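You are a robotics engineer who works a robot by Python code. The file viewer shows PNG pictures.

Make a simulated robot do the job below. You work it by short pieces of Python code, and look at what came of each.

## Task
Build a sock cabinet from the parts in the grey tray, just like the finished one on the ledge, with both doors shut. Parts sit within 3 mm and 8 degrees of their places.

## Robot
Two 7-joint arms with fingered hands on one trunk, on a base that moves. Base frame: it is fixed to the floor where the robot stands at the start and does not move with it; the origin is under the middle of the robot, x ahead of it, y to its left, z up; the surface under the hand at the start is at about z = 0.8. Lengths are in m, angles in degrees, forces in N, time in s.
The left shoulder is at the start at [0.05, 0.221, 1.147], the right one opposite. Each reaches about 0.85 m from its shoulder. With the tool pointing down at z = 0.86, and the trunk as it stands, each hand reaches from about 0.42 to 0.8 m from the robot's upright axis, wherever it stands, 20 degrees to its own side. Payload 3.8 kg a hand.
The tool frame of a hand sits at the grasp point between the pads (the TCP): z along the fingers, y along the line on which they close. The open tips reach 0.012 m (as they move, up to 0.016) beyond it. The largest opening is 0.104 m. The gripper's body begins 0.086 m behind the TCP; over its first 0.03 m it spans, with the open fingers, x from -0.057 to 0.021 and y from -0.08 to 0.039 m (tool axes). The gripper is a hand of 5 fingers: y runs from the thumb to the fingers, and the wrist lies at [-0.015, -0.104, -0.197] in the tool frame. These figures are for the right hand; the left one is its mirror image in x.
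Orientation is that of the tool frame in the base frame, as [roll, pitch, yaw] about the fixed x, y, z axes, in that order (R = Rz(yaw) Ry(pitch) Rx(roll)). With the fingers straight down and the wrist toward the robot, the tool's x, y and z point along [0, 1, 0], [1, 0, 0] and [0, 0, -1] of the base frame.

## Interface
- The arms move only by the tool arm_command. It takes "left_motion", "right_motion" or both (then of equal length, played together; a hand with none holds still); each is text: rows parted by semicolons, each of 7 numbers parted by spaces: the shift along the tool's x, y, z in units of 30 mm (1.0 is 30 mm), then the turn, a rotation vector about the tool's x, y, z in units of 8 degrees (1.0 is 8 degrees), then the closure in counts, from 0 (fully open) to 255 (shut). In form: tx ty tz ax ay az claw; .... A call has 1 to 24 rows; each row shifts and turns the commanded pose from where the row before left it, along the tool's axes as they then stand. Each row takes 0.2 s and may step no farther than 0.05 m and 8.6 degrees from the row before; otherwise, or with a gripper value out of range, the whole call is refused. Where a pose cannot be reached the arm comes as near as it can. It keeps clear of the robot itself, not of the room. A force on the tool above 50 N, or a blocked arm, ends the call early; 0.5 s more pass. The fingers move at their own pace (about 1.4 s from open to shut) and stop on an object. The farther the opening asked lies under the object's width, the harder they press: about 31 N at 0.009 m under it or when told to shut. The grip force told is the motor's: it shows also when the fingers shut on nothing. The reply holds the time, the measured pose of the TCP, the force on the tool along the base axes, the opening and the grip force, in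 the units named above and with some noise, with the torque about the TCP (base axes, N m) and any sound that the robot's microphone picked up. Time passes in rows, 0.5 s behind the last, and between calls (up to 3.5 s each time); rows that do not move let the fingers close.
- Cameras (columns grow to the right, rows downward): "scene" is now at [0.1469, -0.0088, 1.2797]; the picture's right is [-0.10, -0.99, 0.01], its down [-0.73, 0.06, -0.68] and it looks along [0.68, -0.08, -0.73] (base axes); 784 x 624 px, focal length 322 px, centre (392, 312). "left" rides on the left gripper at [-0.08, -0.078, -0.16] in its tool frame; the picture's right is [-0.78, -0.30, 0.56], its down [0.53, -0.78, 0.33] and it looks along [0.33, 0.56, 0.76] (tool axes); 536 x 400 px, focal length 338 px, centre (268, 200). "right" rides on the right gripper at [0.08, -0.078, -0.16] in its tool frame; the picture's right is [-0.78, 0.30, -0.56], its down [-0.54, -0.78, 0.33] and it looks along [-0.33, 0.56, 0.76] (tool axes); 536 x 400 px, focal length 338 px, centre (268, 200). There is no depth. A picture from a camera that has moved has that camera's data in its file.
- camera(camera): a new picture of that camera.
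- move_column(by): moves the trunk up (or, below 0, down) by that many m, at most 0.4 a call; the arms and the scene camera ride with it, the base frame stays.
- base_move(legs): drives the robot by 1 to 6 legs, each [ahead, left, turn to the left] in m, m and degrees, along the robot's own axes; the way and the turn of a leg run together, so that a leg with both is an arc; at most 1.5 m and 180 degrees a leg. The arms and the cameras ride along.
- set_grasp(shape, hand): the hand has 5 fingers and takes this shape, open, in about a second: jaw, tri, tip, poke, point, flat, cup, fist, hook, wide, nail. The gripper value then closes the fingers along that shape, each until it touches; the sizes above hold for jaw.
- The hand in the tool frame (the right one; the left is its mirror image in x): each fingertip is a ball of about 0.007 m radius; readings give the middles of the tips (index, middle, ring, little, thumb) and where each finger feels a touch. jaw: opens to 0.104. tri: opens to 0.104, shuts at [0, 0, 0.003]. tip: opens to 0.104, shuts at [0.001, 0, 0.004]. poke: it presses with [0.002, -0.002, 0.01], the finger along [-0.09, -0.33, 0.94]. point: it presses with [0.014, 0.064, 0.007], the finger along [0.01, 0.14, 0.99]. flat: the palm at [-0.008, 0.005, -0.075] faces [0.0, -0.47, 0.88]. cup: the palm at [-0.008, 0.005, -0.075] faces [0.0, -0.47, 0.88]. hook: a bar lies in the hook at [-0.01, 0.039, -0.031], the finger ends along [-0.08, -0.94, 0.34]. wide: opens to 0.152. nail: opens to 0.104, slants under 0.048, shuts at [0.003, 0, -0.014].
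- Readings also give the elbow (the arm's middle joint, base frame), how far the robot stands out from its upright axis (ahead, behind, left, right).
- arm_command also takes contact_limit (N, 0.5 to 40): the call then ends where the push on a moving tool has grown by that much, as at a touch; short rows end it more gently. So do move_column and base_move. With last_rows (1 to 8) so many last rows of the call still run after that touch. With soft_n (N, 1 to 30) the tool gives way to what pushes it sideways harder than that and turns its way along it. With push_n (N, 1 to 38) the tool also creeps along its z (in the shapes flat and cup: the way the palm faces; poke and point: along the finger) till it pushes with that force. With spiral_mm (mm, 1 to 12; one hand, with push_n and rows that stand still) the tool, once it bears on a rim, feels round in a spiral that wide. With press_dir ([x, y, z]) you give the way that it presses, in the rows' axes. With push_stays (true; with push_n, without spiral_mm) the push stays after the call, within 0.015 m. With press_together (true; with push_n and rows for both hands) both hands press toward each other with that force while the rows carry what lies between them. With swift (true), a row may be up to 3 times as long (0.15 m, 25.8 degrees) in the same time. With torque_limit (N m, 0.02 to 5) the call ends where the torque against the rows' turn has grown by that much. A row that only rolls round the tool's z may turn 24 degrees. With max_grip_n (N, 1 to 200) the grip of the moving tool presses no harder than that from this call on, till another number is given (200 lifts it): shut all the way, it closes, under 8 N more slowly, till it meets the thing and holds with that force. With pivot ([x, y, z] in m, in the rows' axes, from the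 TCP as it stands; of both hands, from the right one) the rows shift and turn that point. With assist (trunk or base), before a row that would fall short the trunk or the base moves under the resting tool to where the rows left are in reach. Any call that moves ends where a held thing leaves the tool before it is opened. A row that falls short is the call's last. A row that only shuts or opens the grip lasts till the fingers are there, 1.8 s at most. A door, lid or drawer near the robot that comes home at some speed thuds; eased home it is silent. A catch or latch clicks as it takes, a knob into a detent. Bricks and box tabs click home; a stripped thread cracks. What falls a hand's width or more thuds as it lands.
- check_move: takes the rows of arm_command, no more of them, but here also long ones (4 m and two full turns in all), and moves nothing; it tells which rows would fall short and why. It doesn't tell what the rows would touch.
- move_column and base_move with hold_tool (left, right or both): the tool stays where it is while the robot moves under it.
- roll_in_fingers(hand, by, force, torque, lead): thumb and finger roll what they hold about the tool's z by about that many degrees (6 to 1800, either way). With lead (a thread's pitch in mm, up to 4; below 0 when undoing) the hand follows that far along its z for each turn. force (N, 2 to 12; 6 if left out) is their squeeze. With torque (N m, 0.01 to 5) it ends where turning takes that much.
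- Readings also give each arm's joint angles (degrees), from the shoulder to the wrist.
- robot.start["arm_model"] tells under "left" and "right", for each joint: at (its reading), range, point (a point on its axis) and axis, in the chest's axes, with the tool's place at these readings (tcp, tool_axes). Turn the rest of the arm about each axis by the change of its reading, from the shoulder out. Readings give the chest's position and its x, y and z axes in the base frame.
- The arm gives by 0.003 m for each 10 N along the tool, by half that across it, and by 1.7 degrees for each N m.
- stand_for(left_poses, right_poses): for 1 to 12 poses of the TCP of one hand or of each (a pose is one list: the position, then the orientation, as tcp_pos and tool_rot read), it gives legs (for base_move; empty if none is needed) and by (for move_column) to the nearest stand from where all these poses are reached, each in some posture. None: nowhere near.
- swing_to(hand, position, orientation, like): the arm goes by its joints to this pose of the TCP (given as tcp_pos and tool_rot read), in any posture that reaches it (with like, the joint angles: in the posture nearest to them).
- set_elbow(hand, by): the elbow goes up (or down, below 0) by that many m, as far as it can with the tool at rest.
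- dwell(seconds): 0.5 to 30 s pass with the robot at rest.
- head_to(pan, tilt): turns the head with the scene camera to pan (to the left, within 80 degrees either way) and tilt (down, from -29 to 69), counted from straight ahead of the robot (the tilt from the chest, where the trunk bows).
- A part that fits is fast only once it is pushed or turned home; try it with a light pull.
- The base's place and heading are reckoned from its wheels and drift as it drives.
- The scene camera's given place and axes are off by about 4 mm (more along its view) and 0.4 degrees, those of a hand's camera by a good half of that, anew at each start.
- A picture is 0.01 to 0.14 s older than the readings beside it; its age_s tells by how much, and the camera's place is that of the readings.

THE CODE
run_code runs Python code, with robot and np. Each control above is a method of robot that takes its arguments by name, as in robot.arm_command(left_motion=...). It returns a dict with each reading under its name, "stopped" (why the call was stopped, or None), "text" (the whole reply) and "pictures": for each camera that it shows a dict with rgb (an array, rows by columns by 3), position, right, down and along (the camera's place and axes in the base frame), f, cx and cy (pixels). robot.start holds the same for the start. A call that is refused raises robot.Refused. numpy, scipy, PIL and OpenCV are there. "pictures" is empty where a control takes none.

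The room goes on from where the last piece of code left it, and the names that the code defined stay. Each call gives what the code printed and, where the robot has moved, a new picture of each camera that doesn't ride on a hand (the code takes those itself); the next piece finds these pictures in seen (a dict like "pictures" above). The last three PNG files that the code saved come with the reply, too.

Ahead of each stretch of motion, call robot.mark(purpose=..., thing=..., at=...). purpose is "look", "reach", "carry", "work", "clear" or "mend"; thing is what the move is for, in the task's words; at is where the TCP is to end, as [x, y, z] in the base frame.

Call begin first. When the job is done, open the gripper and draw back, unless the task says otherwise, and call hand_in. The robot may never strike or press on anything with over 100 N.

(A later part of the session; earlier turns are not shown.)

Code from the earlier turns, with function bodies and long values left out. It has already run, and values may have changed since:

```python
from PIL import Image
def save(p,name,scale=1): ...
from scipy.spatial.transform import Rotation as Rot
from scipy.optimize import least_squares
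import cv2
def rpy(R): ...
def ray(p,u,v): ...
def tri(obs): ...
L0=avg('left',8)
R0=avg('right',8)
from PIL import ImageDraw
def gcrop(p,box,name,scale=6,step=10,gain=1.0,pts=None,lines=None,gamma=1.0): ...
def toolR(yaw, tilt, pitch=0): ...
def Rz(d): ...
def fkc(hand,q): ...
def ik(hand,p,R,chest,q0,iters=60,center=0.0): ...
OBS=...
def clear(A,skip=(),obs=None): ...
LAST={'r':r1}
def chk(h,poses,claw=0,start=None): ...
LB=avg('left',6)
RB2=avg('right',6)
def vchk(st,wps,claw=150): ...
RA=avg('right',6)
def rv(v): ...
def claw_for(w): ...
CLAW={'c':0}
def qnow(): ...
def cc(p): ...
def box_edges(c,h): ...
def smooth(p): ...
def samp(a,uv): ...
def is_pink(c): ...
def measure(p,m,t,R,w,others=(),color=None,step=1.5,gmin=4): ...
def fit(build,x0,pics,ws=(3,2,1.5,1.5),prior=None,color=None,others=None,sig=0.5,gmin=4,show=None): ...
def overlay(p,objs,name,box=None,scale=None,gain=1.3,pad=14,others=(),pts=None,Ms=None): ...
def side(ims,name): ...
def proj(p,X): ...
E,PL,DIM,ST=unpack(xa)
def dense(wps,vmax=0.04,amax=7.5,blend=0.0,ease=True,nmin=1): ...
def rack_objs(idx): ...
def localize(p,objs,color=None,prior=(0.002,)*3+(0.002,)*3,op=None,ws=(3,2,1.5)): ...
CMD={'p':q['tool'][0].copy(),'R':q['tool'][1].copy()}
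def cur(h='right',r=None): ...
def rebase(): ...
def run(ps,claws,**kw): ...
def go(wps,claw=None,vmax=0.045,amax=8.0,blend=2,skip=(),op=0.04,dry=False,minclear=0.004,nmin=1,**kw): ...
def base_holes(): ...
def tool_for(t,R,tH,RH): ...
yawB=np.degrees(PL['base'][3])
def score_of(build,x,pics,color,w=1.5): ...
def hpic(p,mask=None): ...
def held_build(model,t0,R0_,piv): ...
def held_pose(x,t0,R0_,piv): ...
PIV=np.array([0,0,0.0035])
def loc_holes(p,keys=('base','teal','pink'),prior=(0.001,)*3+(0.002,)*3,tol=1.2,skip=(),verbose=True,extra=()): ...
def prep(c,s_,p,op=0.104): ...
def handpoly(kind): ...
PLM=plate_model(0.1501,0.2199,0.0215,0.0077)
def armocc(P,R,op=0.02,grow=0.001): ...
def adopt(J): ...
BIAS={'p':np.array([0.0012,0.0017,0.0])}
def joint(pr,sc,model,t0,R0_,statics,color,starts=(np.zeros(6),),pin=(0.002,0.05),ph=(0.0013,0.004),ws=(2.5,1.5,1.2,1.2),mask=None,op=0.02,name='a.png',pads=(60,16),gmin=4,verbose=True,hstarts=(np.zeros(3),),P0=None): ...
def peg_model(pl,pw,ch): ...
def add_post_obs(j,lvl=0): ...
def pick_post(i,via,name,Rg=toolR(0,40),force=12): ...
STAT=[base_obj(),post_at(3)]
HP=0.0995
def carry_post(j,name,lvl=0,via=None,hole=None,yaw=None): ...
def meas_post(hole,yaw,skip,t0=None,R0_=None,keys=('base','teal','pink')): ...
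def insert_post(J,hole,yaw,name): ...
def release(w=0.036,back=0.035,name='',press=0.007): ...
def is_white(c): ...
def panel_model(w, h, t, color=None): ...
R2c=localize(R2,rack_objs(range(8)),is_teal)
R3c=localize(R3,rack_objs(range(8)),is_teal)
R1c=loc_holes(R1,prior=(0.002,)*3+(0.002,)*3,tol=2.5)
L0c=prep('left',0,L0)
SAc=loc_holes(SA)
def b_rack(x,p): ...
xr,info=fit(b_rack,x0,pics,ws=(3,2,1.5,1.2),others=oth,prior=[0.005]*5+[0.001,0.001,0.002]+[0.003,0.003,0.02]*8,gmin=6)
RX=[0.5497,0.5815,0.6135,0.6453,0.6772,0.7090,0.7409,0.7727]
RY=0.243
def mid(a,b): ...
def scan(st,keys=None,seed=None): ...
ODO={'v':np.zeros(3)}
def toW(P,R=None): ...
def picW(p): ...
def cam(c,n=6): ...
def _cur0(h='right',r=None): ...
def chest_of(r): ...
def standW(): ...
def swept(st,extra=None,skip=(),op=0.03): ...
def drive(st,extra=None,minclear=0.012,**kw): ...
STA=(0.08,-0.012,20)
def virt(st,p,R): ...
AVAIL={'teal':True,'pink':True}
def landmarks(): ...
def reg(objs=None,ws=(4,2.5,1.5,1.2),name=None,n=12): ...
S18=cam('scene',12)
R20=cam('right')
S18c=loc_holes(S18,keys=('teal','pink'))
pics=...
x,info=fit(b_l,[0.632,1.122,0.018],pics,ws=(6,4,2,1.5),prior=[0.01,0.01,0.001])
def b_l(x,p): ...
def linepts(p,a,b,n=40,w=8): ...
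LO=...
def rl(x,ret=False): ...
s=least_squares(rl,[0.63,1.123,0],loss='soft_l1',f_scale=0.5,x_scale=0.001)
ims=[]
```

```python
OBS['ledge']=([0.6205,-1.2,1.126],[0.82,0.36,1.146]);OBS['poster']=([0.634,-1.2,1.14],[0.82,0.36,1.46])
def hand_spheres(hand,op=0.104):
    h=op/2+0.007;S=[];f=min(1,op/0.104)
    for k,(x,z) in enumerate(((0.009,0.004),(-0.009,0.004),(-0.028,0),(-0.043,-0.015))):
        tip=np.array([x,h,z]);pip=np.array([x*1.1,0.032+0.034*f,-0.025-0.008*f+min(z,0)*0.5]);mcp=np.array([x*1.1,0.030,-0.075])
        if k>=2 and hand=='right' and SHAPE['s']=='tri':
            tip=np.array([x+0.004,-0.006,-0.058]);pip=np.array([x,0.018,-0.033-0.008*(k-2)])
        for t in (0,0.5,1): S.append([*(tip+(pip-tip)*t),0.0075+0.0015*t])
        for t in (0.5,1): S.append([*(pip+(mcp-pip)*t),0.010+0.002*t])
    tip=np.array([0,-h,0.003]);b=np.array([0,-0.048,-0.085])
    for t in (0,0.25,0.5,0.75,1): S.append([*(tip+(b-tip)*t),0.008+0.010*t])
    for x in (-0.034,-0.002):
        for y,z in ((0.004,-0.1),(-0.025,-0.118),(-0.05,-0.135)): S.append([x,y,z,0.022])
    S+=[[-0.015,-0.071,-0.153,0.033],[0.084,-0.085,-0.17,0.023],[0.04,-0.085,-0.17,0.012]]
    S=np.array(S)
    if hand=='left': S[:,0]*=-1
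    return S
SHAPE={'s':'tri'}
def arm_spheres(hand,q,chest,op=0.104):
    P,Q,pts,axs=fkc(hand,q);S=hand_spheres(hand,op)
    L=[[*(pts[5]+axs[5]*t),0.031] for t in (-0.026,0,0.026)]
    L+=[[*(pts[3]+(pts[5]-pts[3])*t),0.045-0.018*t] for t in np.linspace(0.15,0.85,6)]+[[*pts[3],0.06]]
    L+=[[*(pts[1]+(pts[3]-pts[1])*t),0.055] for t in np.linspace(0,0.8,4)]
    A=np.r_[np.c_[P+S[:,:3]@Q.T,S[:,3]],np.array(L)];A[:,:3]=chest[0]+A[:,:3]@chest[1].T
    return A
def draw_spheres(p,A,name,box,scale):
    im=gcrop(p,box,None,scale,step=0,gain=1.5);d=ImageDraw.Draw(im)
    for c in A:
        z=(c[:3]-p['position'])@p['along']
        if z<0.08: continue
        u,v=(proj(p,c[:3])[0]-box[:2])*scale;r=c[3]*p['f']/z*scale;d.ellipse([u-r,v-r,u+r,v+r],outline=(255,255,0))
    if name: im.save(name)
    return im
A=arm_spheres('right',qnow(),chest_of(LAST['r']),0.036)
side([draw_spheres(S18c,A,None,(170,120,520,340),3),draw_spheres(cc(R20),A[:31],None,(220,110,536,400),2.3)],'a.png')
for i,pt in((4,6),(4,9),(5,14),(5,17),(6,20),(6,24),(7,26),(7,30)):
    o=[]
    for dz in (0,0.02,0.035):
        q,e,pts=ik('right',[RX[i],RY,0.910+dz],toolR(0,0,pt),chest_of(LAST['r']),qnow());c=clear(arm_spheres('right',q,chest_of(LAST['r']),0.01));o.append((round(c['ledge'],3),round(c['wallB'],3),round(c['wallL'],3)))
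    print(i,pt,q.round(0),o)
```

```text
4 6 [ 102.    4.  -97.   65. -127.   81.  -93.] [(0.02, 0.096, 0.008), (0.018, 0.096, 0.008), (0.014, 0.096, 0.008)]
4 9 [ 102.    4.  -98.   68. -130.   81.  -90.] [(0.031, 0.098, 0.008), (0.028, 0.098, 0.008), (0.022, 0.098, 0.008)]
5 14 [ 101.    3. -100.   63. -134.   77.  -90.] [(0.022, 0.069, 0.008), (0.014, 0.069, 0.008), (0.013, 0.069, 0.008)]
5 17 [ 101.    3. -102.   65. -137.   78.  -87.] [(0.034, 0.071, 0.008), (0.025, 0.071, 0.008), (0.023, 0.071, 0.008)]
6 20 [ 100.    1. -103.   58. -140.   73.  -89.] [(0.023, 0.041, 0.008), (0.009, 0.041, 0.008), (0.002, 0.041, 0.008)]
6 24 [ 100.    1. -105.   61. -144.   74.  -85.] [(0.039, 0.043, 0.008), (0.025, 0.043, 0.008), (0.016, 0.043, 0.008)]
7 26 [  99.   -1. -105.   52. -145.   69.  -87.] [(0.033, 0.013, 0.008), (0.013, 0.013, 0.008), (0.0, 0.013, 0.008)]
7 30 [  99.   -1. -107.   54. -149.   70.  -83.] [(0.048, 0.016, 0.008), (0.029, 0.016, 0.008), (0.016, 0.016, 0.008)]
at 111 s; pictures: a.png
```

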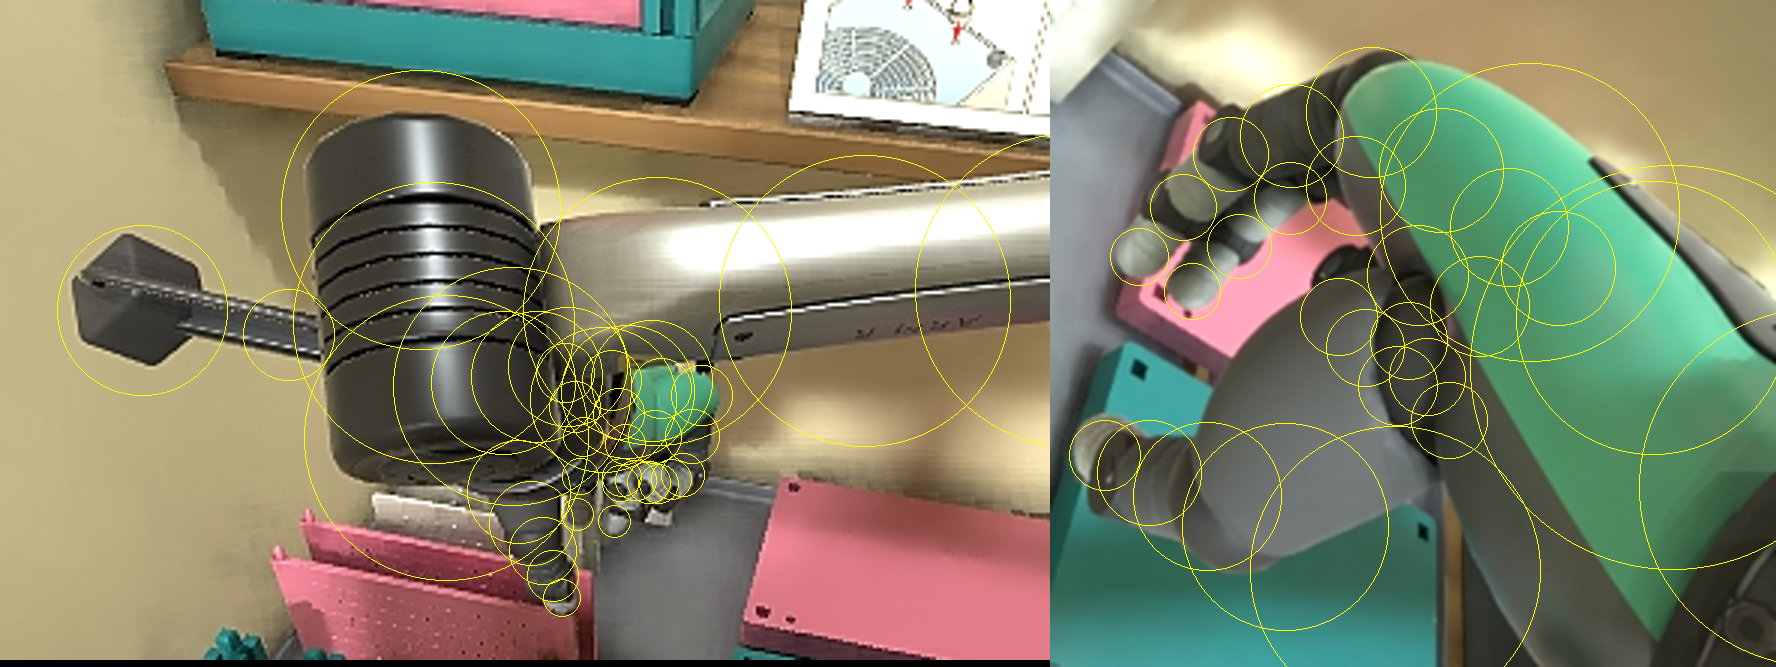

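```python
def box_en():
    out=[]
    for ax in range(3):
        o=[i for i in range(3) if i!=ax]
        for s1 in(-1,1):
            for s2 in(-1,1):
                a=np.zeros(3);b=np.zeros(3);a[o[0]]=s1;b[o[1]]=s2;out.append((a,b))
    return out
def panel_model(w,h,t,color=None,sil=True):
    b=([0,0,-h/2],[t/2,w/2,h/2]);m=dict(boxes=[b],edges=box_edges(*b),color=color)
    if sil: m['en']=np.array(box_en())
    return m
_measure0=measure
def measure(p,m,t,R,w,others=(),color=None,step=1.5,gmin=4):
    if 'en' not in m: return _measure0(p,m,t,R,w,others,color,step,gmin)
    Eg=np.array(m['edges']);ol=R.T@(np.array(p['position'])-t);d=ol-Eg[:,0];n=len(m['en'])
    keep=np.r_[((d[:n]*m['en'][:,0]).sum(1)>0)!=((d[:n]*m['en'][:,1]).sum(1)>0),np.ones(len(Eg)-n,bool)];idx=np.where(keep)[0]
    m2=dict(m,edges=Eg[idx]);M=_measure0(p,m2,t,R,w,others,color,step,gmin)
    if M is not None: M['ei']=idx[M['ei']]
    return M
def b_rack(x,p):
    ws,wb,wd,h,hd,t,td,zb=x[:8];out=[]
    for i in range(8):
        w,hh,tt=(wd,hd,0.005) if i<2 else (ws,h,0.003) if i<6 else (wb,h,0.003);R=rv([0,x[10+3*i],0])
        out.append((panel_model(w,hh,tt,sil=i>=2),np.array([x[8+3*i],x[9+3*i],zb])+R@[0,0,hh],R))
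    return out
R20c=localize(R20,b_rack(xr,0)[:2]+landmarks(),ws=(4,3,2,1.5));R20c['mask']=handpoly('right');print(R20c['dx'],R20c['info']['med'])
x0=xr.copy();x0[14::3]-=0.0015
pics=[R1c,R2c,R3c,L0c,SAc,R20c]
xr,info=fit(b_rack,x0,pics,ws=(2,1.5,1.2),others=rack_objs(range(8)),prior=[0.005]*5+[0.001,0.001,0.002]+[0.003,0.003,0.02]*8,gmin=6)
print(xr[:8],info['n'],info['med']);PANELS=b_rack(xr,0);print(np.array([o[1] for o in PANELS]));PRACK=list(range(8))
print('rack wall top',tri([(R20c,116.5,259.5),(R1c,74,184)]))
def panel_grasp(i,pitch,dy=-0.004,depth=0.008):
    Rg=toolR(0,0,pitch);t=PANELS[i][1];return t+[0,dy,-depth]-0.0035*Rg[:,2],Rg
g,Rg=panel_grasp(4,7)
CMD['p'],CMD['R']=R20c['tool'][0].copy(),R20c['tool'][1].copy()
robot.mark(purpose="reach",thing="first side panel in the grey tray",at=[float(v) for v in g])
go([(g+[-0.05,-0.015,0.04],Rg),(g+[0,0,0.024],Rg,0.02)],claw=claw_for(0.011),op=0.012,skip=('rack',),blend=1.5)
R21=cam('right');print(R21['read']['right_fingertips'])
q=localize(R21,[PANELS[i] for i in PRACK],ws=(4,2.5,1.5));print((q['tool'][0]-g)*1000,q['dx'],q['info']['med'],q['info']['sd'])
overlay(q,[PANELS[i] for i in PRACK],'a.png',box=(0,0,536,400),scale=2.4,gain=1)
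```

```text
[-0.0004 -0.0008 -0.0001 -0.     -0.0006 -0.0001] 0.12
[0.1179 0.1868 0.1739 0.0994 0.0986 0.0001 0.0052 0.8151] 6790 0.22
[[0.5496 0.2418 0.9137]
 [0.5815 0.2421 0.9137]
 [0.6135 0.242  0.9145]
 [0.6453 0.2424 0.9145]
 [0.6772 0.2427 0.9145]
 [0.7091 0.2427 0.9145]
 [0.7409 0.2423 0.9145]
 [0.7726 0.2421 0.9145]]
rack wall top (array([0.5472, 0.1971, 0.8343]), [array([-0.6,  0.8]), array([ 0.4, -0.6])])
t 113.4 stop None | right [0.6738, 0.242, 0.9351] [173.0, 0.0, 90.2] F [0.3, -0.3, -1.2] w 0.011 g 0.0 q [101.3, 4.3, -98.9, 67.4, -128.3, 79.9, -90.6]
    right joints allow a turn about the tool's z of: [40.0, -60.0]
[[0.0076, 0.0132, 0.0028], [-0.0089, 0.0126, 0.0035], [-0.0245, -0.0068, -0.0556], [-0.0363, -0.0079, -0.0627], [0.0001, -0.0143, 0.0024]]
[-1.1415  1.4215 24.5956] [-0.0001  0.0005  0.0007 -0.0005 -0.0025 -0.0002] 0.3 [0.0001 0.0001 0.0002 0.0014 0.0009 0.001 ]
at 113 s; pictures: scene, a.png
```

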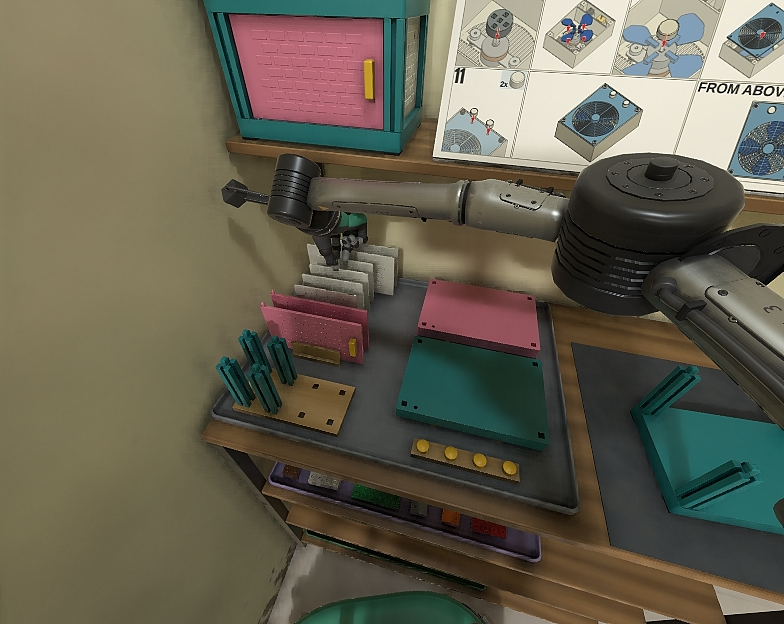

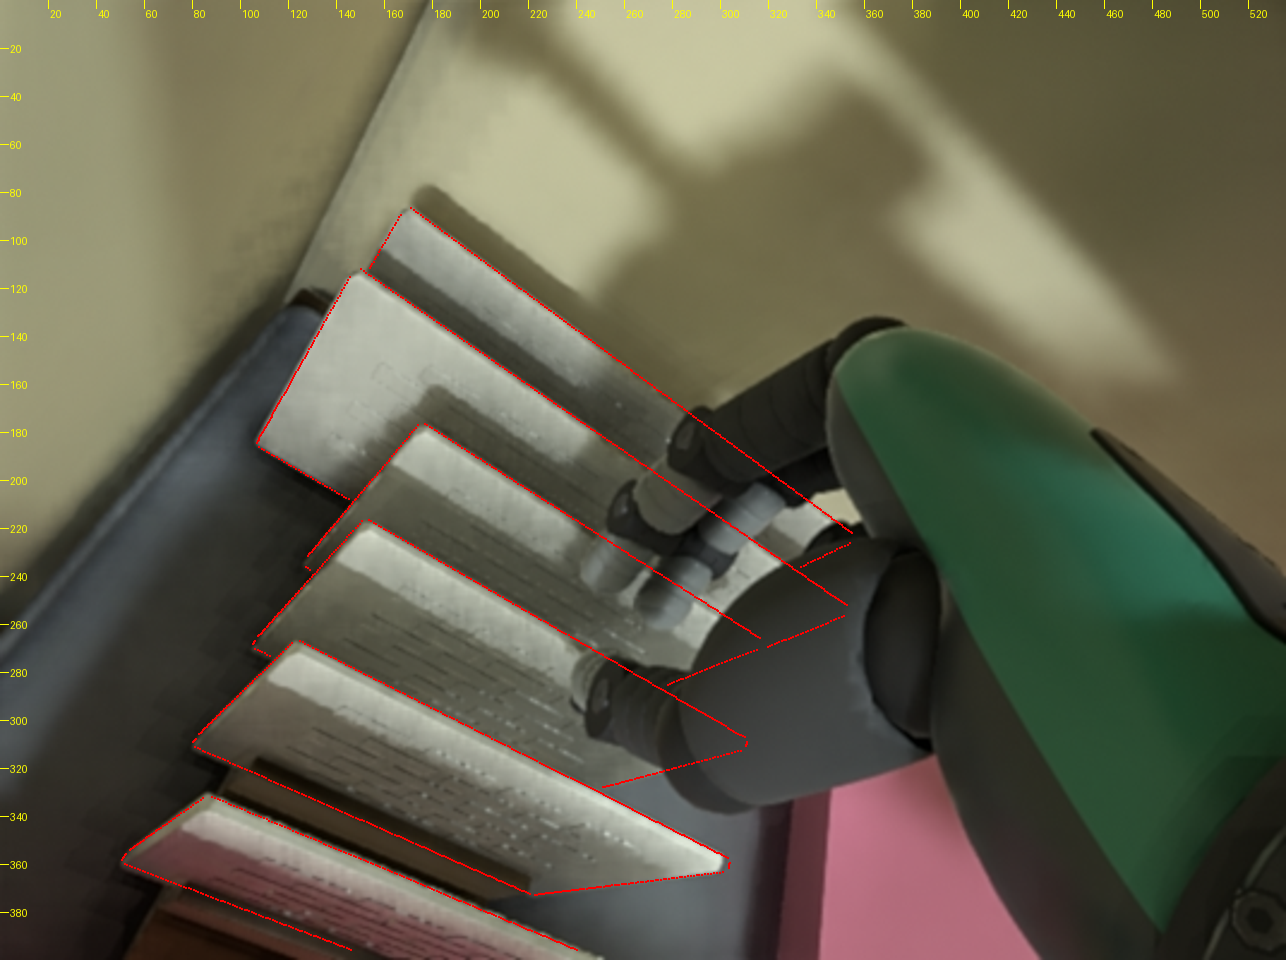

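```python
CMD['p'],CMD['R']=q['tool'][0].copy(),q['tool'][1].copy()
g2=g+Rg@[0,0.0005,0]
ps=dense([cur(),(g2+[0,0,0.018],Rg,0.006),(g2,Rg,0.005)],blend=0,ease=False)
r=run(ps,CLAW['c'],contact_limit=2.5)
R22=cam('right');q=localize(R22,[PANELS[i] for i in PRACK],ws=(4,2.5,1.5));print((q['tool'][0]-g)*1000,q['info']['med'])
overlay(q,[PANELS[i] for i in PRACK],'a.png',box=(100,130,380,360),scale=4,gain=1.3)
```

```text
t 114.9 stop None | right [0.6747, 0.2406, 0.9104] [172.9, 0.0, 90.2] F [-0.1, 0.0, -0.4] w 0.011 g 0.0 q [99.3, 4.2, -100.5, 67.0, -129.9, 78.1, -89.0]
    right joints allow a turn about the tool's z of: [40.0, -60.0]
[ 0.1696 -0.098   0.4506] 0.28
at 115 s; pictures: scene, a.png
```

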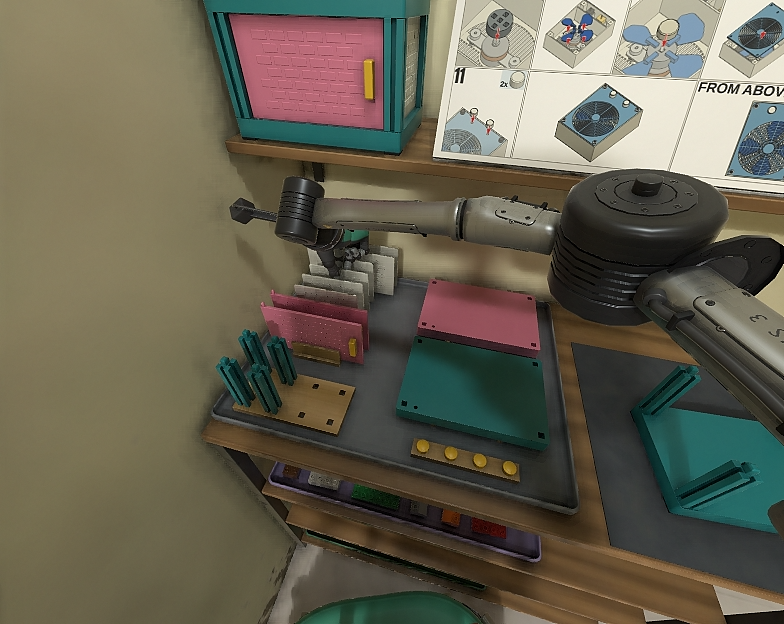

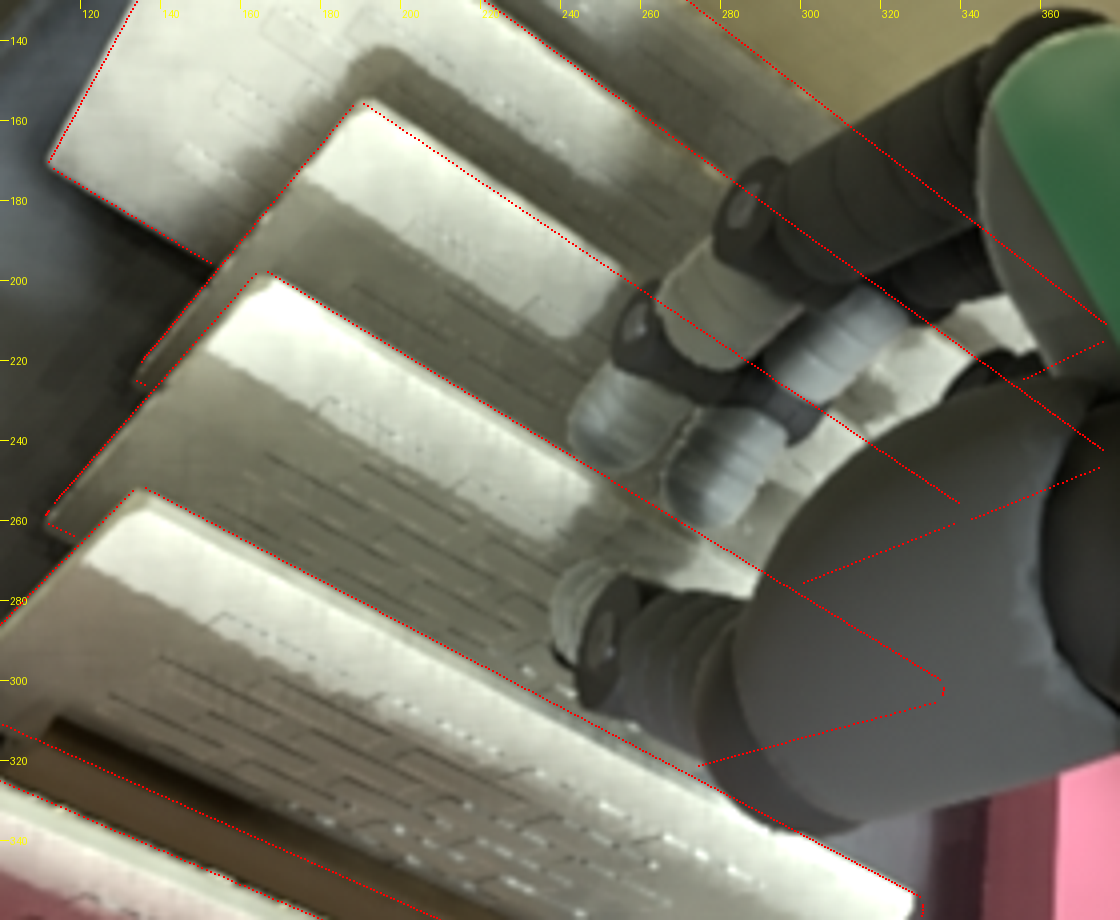

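```python
P,R=cur();P1=P-[0,0,0.003]
r=run([(P1,R)]*5,[CLAW['c'],255,255,255,255],max_grip_n=10);print([r['right_fingertips'][j] for j in(0,1,4)])
R23=cam('right');q=localize(R23,[PANELS[i] for i in PRACK if i!=4],ws=(3,2,1.5));print((q['tool'][0]-g)*1000,q['info']['med'])
overlay(q,[PANELS[i] for i in PRACK],'a.png',box=(100,130,380,360),scale=4,gain=1.3)
```

```text
t 116.5 stop None | right [0.6752, 0.2409, 0.9064] [172.9, 0.0, 90.2] F [-0.1, -0.5, 0.3] w 0.0013 g 10.6 q [99.0, 4.2, -100.6, 66.9, -130.0, 77.9, -88.8]
    right_mean force: [-0.07, 0.05, 0.16] | right_touch: [[0.009, 0.0008, 0.0039], [-0.0087, 0.0007, 0.0028], -, -, [0.0001, -0.0032, 0.0032]] | right joints allow a turn about the tool's z of: [40.0, -60.0]
[[0.0086, 0.0062, 0.0036], [-0.0093, 0.0051, 0.0031], [-0.0001, -0.0076, 0.0019]]
[ 0.2426 -0.201  -2.761 ] 0.27
at 116 s; pictures: scene, a.png
```

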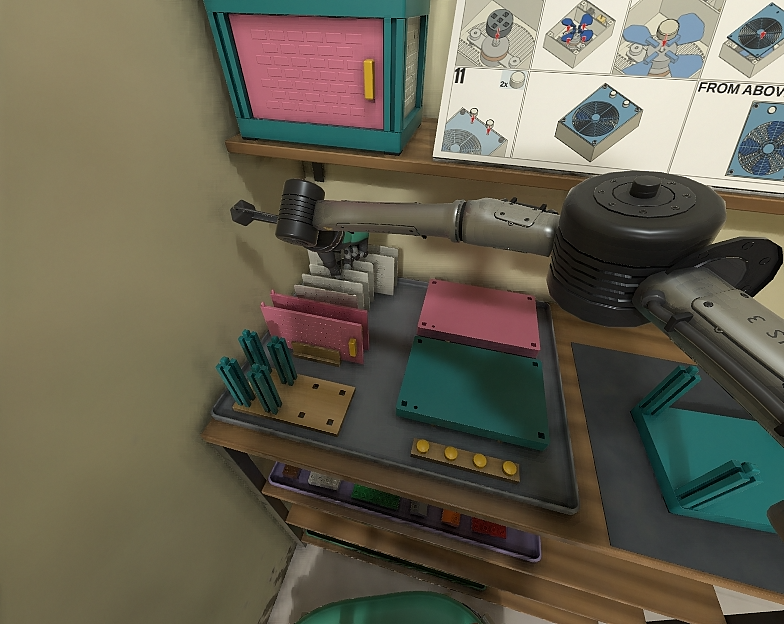

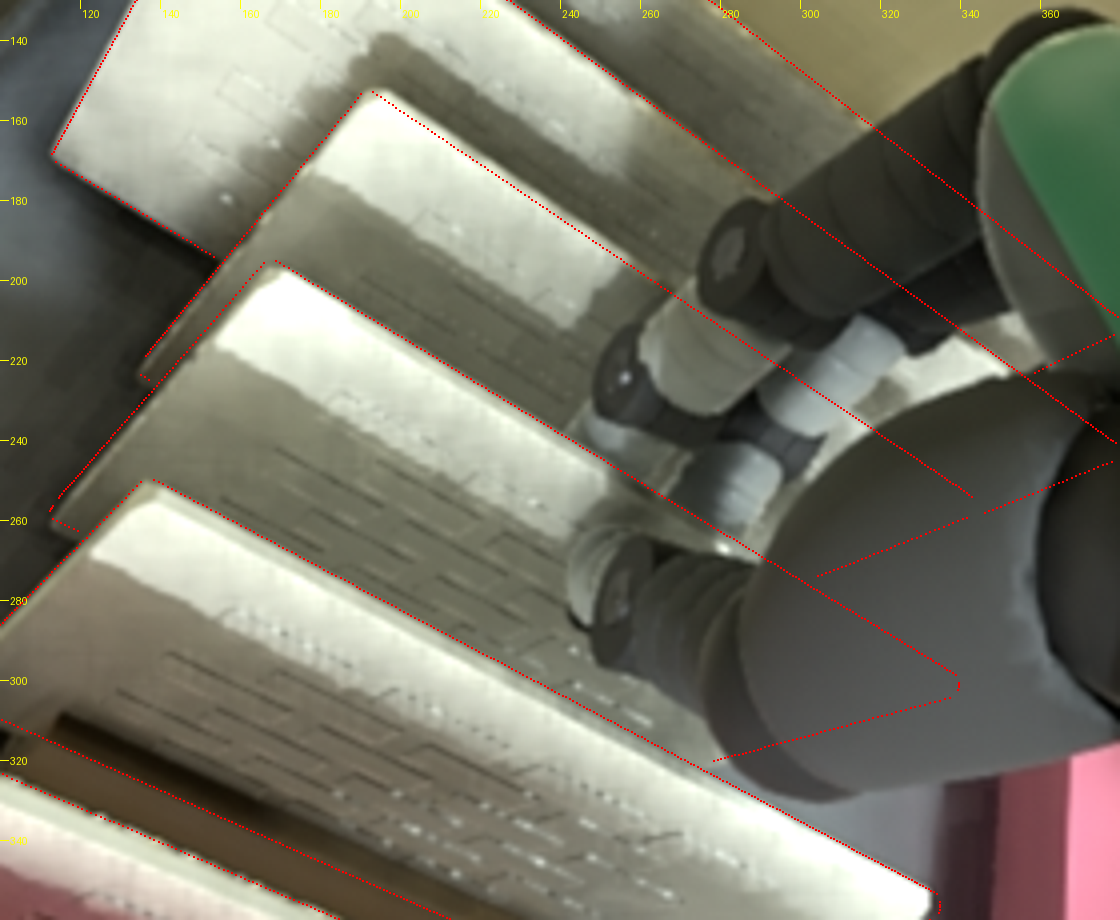

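```python
CMD['p'],CMD['R']=q['tool'][0].copy(),q['tool'][1].copy();PRACK.remove(4)
P,R=cur();robot.mark(purpose="carry",thing="first side panel to the right side of the cabinet",at=[0.519,-0.502,0.922])
go([(P+[0,0,0.02],R,0.01),(P+[-0.003,-0.004,0.039],R,0.012)],op=0.003,skip=('rack',),blend=1)
R24=cam('right');print([LAST['r']['right_fingertips'][j] for j in(0,1,4)])
gcrop(R24,(60,120,400,400),'a.png',3.5,step=20,gain=1.3)
```

```text
t 117.9 stop None | right [0.6719, 0.236, 0.9462] [173.2, 0.0, 90.3] F [0.7, 0.5, -0.3] w 0.0013 g 9.7 q [102.6, 5.9, -98.5, 69.6, -127.2, 80.9, -90.8]
    right_touch: [[0.0093, 0.0005, 0.0042], [-0.0088, 0.0009, 0.0032], -, -, [-0.0003, -0.0032, 0.0028]] | right joints allow a turn about the tool's z of: [40.0, -60.0]
[[0.0086, 0.0062, 0.0036], [-0.0093, 0.0051, 0.0031], [-0.0001, -0.0076, 0.0019]]
at 118 s; pictures: scene, a.png
```

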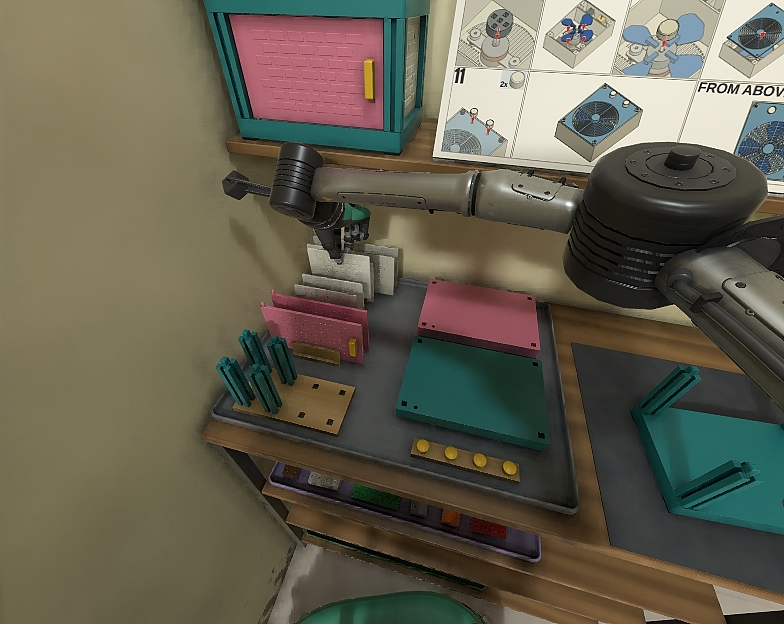

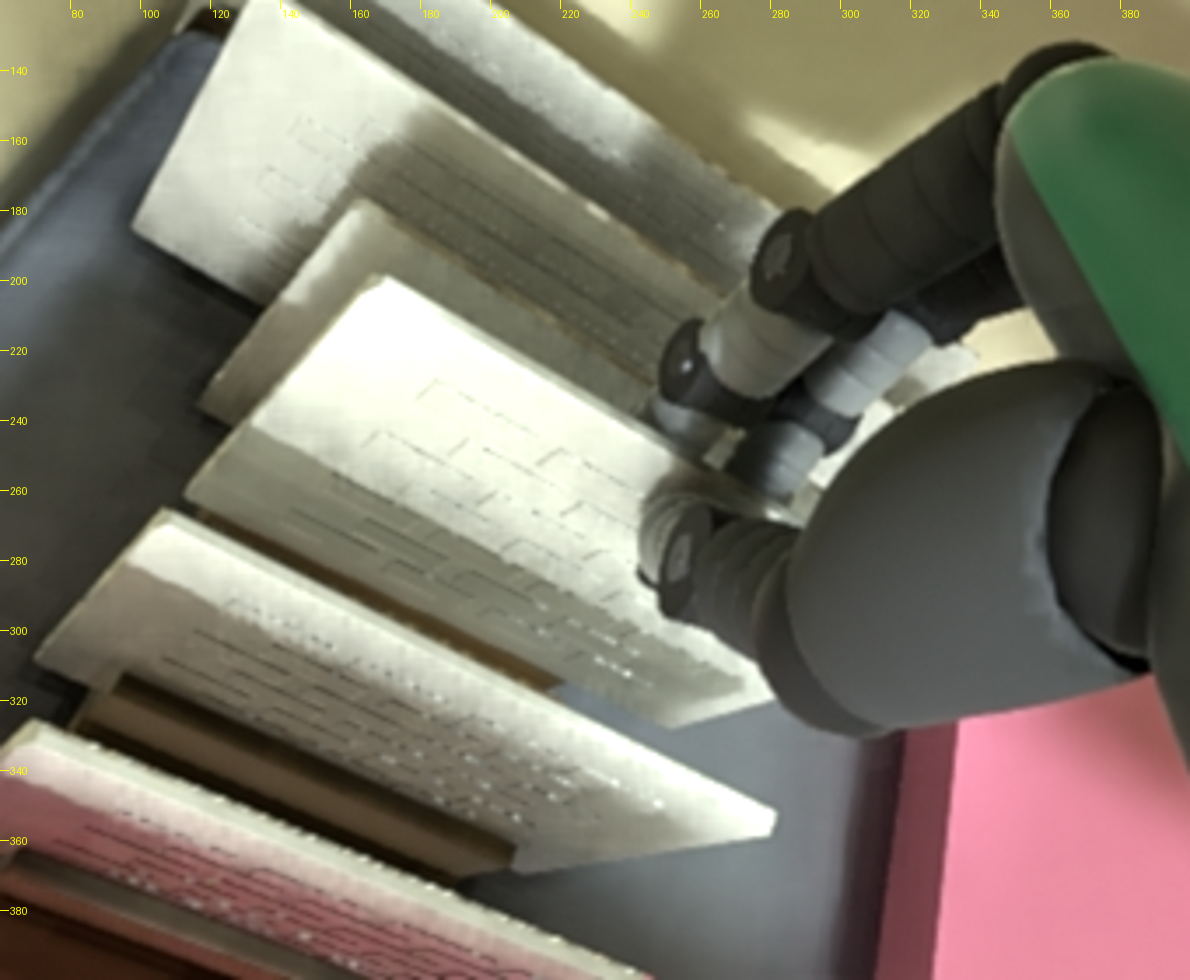

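```python
SIDE=panel_model(0.1182,0.0994,0.003);BACK=panel_model(0.1878,0.0994,0.003)
PMASK=np.zeros((400,536),np.uint8);cv2.fillPoly(PMASK,[np.array([(238,240),(246,212),(272,180),(340,135),(375,125),(536,125),(536,400),(445,400),(385,325),(335,332),(305,334),(283,324),(268,308),(246,301),(238,285)])],1);PMASK=PMASK>0
def inhand_fit(p,model,t0,R0_,color=None,mask=None,starts=((0,0,0),),ws=(5,3,2,1.5),others=None):
    q=hpic(p,PMASK if mask is None else mask);b=held_build(model,t0,R0_,PIV);out=[]
    for s in starts:
        x,info=fit(b,np.r_[0,0,0,R0_@np.radians(s)],[q],ws=ws,prior=(0.002,)*3+(0.1,)*3,color=color,gmin=6)
        out.append((score_of(b,x,[q],color),x,info))
    out.sort(key=lambda o:-o[0]);t,R=held_pose(out[0][1],t0,R0_,PIV);print('inhand',[round(o[0]) for o in out],t,'turn',np.degrees(Rot.from_matrix(R0_.T@R).as_rotvec()).round(1),out[0][2]['n'],out[0][2]['med'])
    return t,R,q,b(out[0][1],q)
Pq,Rq=q['tool'];tP=Rq.T@(PANELS[4][1]-Pq);RP=Rq.T
tP,RP,q_,ob=inhand_fit(R24,SIDE,tP,RP);overlay(q_,ob,'a.png',gain=1.2)
def held_spheres(model,t,R,P,Rt,n=7):
    c,h=model['boxes'][0];g=np.array([[c[0],c[1]+a*(h[1]-0.003),c[2]+b*(h[2]-0.003)] for a in np.linspace(-1,1,2*n) for b in np.linspace(-1,1,n)])
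    X=P+(t+g@R.T)@Rt.T;return np.c_[X,np.full(len(X),0.003)]
def held_clear(wps,model,t,R,skip=(),**kw):
    best={}
    for P,Rt in dense([cur()]+list(wps),0.015,3,blend=kw.get('blend',1.5)*3):
        for k,v in clear(held_spheres(model,t,R,P,Rt),skip).items(): best[k]=min(best.get(k,9),v)
    return {k:round(v,3) for k,v in best.items() if v<0.03}
OBS['plates']=([0.463,-0.144,0.8],[0.786,0.078,0.8435])
OBS['rack']=([0.535,0.154,0.8],[0.648,0.33,0.916])
P,R=cur()
W=[(P+[-0.002,-0.17,0.002],R,0.035),(P+[-0.09,-0.19,0.02],R),([0.52,0.0,1.055],toolR(-25,0,7))]
print(held_clear(W,SIDE,tP,RP))
robot.mark(purpose="carry",thing="first side panel to the left side of the cabinet",at=[0.505,-0.305,0.922])
go(W,op=0.003,blend=1.5)
STB=(0.0,-0.15,0)
drive(STB,extra=held_spheres(SIDE,tP,RP,*cur()),minclear=0.008)
reg(name='b.png')
```

```text
inhand [175] [ 0.0025  0.0001 -0.0071] turn [0.8 1.2 0.1] 208 0.14
{'rack': 0.014, 'plates': 0.011}
t 120.7 stop None | right [0.5222, 0.0002, 1.0549] [173.1, -0.1, 65.8] F [0.2, 0.2, 0.1] w 0.0021 g 9.7 q [126.9, 40.5, -98.2, 128.4, -101.6, 112.4, -55.8]
    right_touch: [[0.009, 0.0017, 0.0023], [-0.0091, 0.0025, 0.0031], -, -, [0.0007, -0.0023, 0.0035]] | right joints allow a turn about the tool's z of: [250.0, -90.0]
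swept {'wallL': 0.045, 'ledge': 0.059, 'post0_0': 0.03}
t 123.0 stop None | right [0.423, -0.287, 1.0549] [173.2, 0.1, 45.8] F [0.9, -0.2, -0.1] w 0.0018 g 9.5 q [126.9, 40.4, -98.2, 128.3, -101.6, 112.5, -56.0]
    right_touch: [[0.0093, 0.001, 0.0028], [-0.0096, 0.0015, 0.0035], -, -, [0.0011, -0.003, 0.0031]]
stand [ 0.0011 -0.1485 -0.1484] [0.456, 0.388, 0.314, 0.442]
reg shift mm [-1.3  0.3] deg -0.11 n 1555 med 0.16 ODO [-0.0004  0.0008 -0.0063]
at 123 s; pictures: scene, a.png, b.png
```

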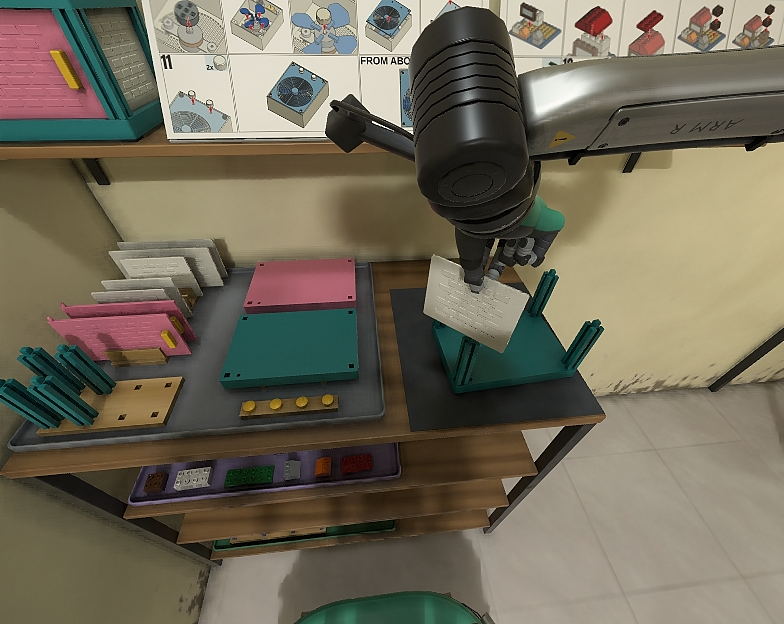

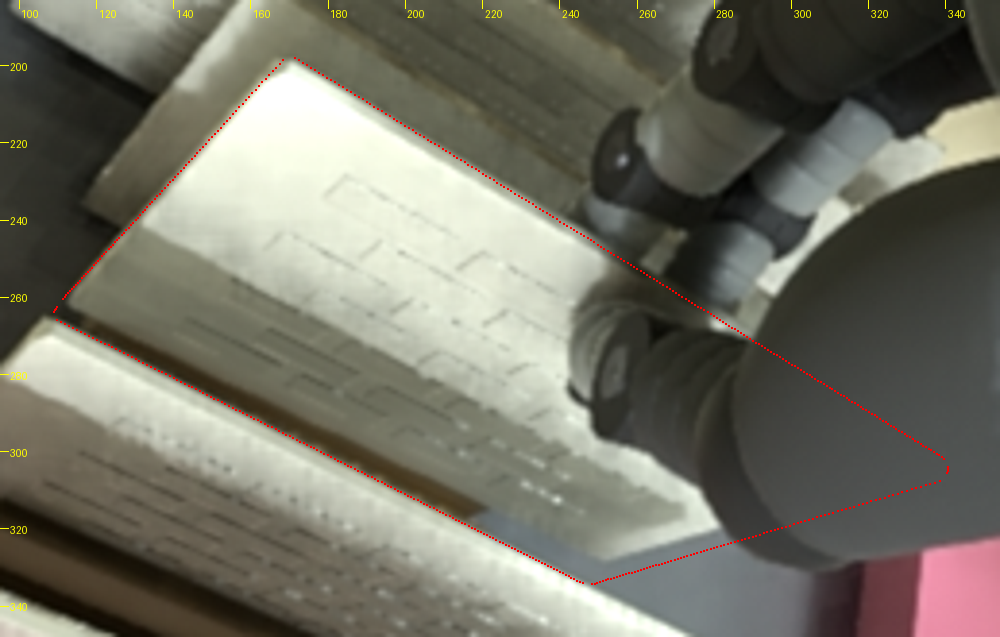

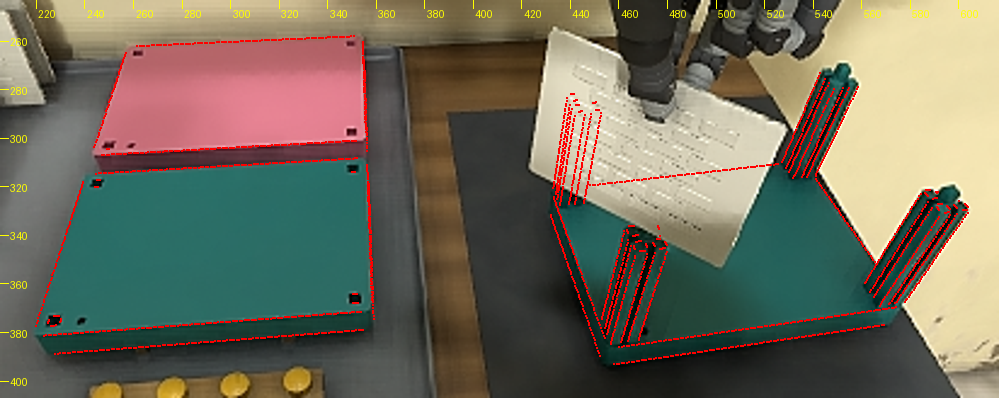

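```python
R25=cam('right');S19=cam('scene',12)
def scene_loc(p,held=None,ws=(2,1.5,1.2),objs=None):
    q=dict(p);P,R=_cur0();q['occ']=armocc(P,R,0.02,0.004);q['_sm']=smooth(p);qq=cc(q);objs=objs or landmarks()+STAT;c0=np.array(qq['position'])
    def b(x,_):
        Rr=rv(x[3:]);return [(m,c0+Rr@(t-c0)+x[:3],Rr@R_) for m,t,R_ in objs]
    x,info=fit(b,np.zeros(6),[qq],ws=ws,prior=(0.0007,)*3+(0.002,)*3,others=held)
    Rr=rv(x[3:]).T;return dict(qq,position=c0-Rr@x[:3],right=Rr@qq['right'],down=Rr@qq['down'],along=Rr@qq['along'],occ=None)
tP,RP,q_,ob=inhand_fit(R25,SIDE,tP,RP,starts=((0,0,0),(0,-4,0),(0,-8,0),(0,-4,4),(0,-4,-4)))
S19c=scene_loc(S19,ob)
BIAS['p']=np.array([0.0005,0.001,0.0005])
J=joint(R25,S19c,SIDE,tP,RP,STAT,None,mask=PMASK,op=0.003,pads=(25,16),ph=(0.002,0.004),ws=(3,2,1.5,1.2),gmin=6)
print('panel rot vs hand-nominal',np.degrees(Rot.from_matrix(toolR(0,0,7)@J['R']).as_rotvec()))
```

```text
inhand [211, 211, 177, 109, 87] [ 0.0037  0.0015 -0.0072] turn [ 1.1 -2.2  2.9] 228 0.1
scores [1708] inhand [ 0.0037  0.0013 -0.0075] d [-0.1  0.  -0. ] hand shift [ 0.0004 -0.      0.0003] [-0.13  0.15 -0.32] n 2231 med 0.18
panel rot vs hand-nominal [ 1.9373 -0.9893  3.1231]
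at 123 s; pictures: a.png
```

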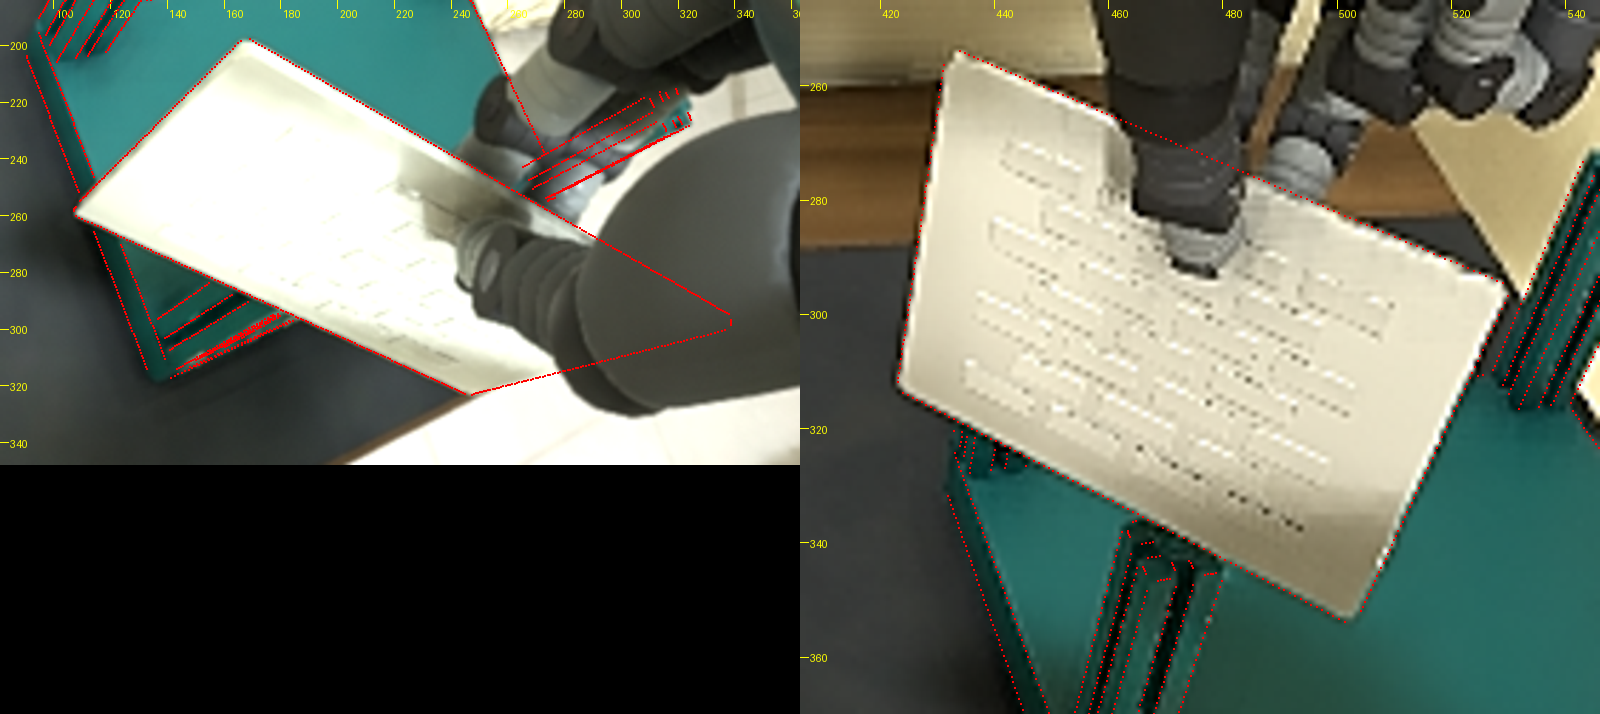

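```python
PH=0.0994
def panel_target(a,b,lvl=0,yaw=None,hs=None):
    hs=base_holes() if hs is None else hs;c=(hs[a]+hs[b])/2;return c+[0,0,PH+lvl*0.1215]
def panel_report(J,T,Rw,model):
    w=model['boxes'][0][1][1];o=[]
    for s in(1,-1):
        c=J['T']+J['Rw']@[0,s*w,-PH];d=Rw.T@(c-(T+Rw@[0,s*w,-PH]));o.append((d*1000).round(1))
    print('bottom corners (normal,along,up) mm',o,'rot',np.degrees(Rot.from_matrix(Rw.T@J['Rw']).as_rotvec()).round(2))
    return np.array(o)
adopt(J);tP,RP=J['t'],J['R']
TL=panel_target(0,2);RwL=Rz(yawB-90)
Pt,Rt=tool_for(TL+[0,0,HP+0.0135],RwL,tP,RP);print(Pt,rpy(Rt))
W=[(Pt+[-0.02,0.005,0.012],Rt),(Pt,Rt,0.02)]
print(held_clear(W,SIDE,tP,RP));go(W,dry=True,op=0.003);print(chk('right',[(Pt,Rt),(Pt-[0,0,0.06],Rt),(Pt-[0,0,0.113],Rt)],255))
```

```text
[ 0.5011 -0.3048  1.034 ] [173.9364   1.9632   0.9047]
{'post2_0': 0.003, 'post0_0': 0.003}
rows 9 ({'ledge': 0.032, 'poster': 0.022}, 'err', np.float64(0.0), 'margin', 0, array([ 130.,   20., -117.,   89.,  -82.,  114.,  -35.])) every row is in reach
every row is in reach
at 123 s; pictures: scene
```

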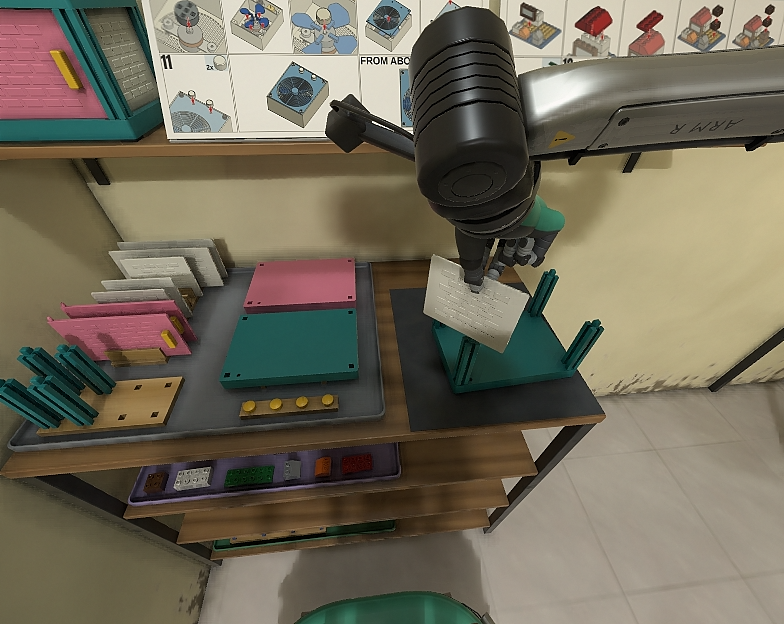

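```python
go(W,op=0.003,blend=1.5)
def meas_panel(model,t,R,T,Rw,starts=((0,0,0),),statics=None,color=None,mask=None,ws0=(4,3,2,1.5),pads=(25,16)):
    p=cam('right');mask=PMASK if mask is None else mask;statics=statics or STAT
    t,R,q_,ob=inhand_fit(p,model,t,R,starts=starts,ws=ws0,color=color,mask=mask)
    s=scene_loc(cam('scene',12),ob)
    J=joint(p,s,model,t,R,statics,color,mask=mask,op=0.003,pads=pads,ph=(0.002,0.004),ws=(3,2,1.5,1.2),gmin=6);J['pics']=(p,s)
    J['corners']=panel_report(J,T,Rw,model);return J
J=meas_panel(SIDE,tP,RP,TL,RwL)
```

```text
t 125.2 stop None | right [0.5019, -0.3034, 1.0349] [174.2, 1.6, 1.6] F [0.4, -0.1, -1.1] w 0.0018 g 10.0 q [137.8, 15.8, -126.9, 90.1, -73.9, 106.7, -36.8]
    right_touch: [[0.0089, 0.0015, 0.0028], [-0.0093, 0.0016, 0.0028], -, -, [0.0016, -0.0027, 0.0026]] | right joints allow a turn about the tool's z of: [220.0, -130.0]
inhand [215] [ 0.0037  0.0016 -0.0066] turn [-0.   0.  -0.1] 230 0.07
scores [2252] inhand [ 0.0037  0.0013 -0.0071] d [-0.1  0.1 -0.1] hand shift [ 0.0016  0.0008 -0.0002] [-0.04  0.4  -0.17] n 3020 med 0.18
bottom corners (normal,along,up) mm [array([ -0.3,   1.2, 113.6]), array([  0.1,   1.2, 113.4])] rot [0.09 0.01 0.21]
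at 125 s; pictures: scene, a.png
```

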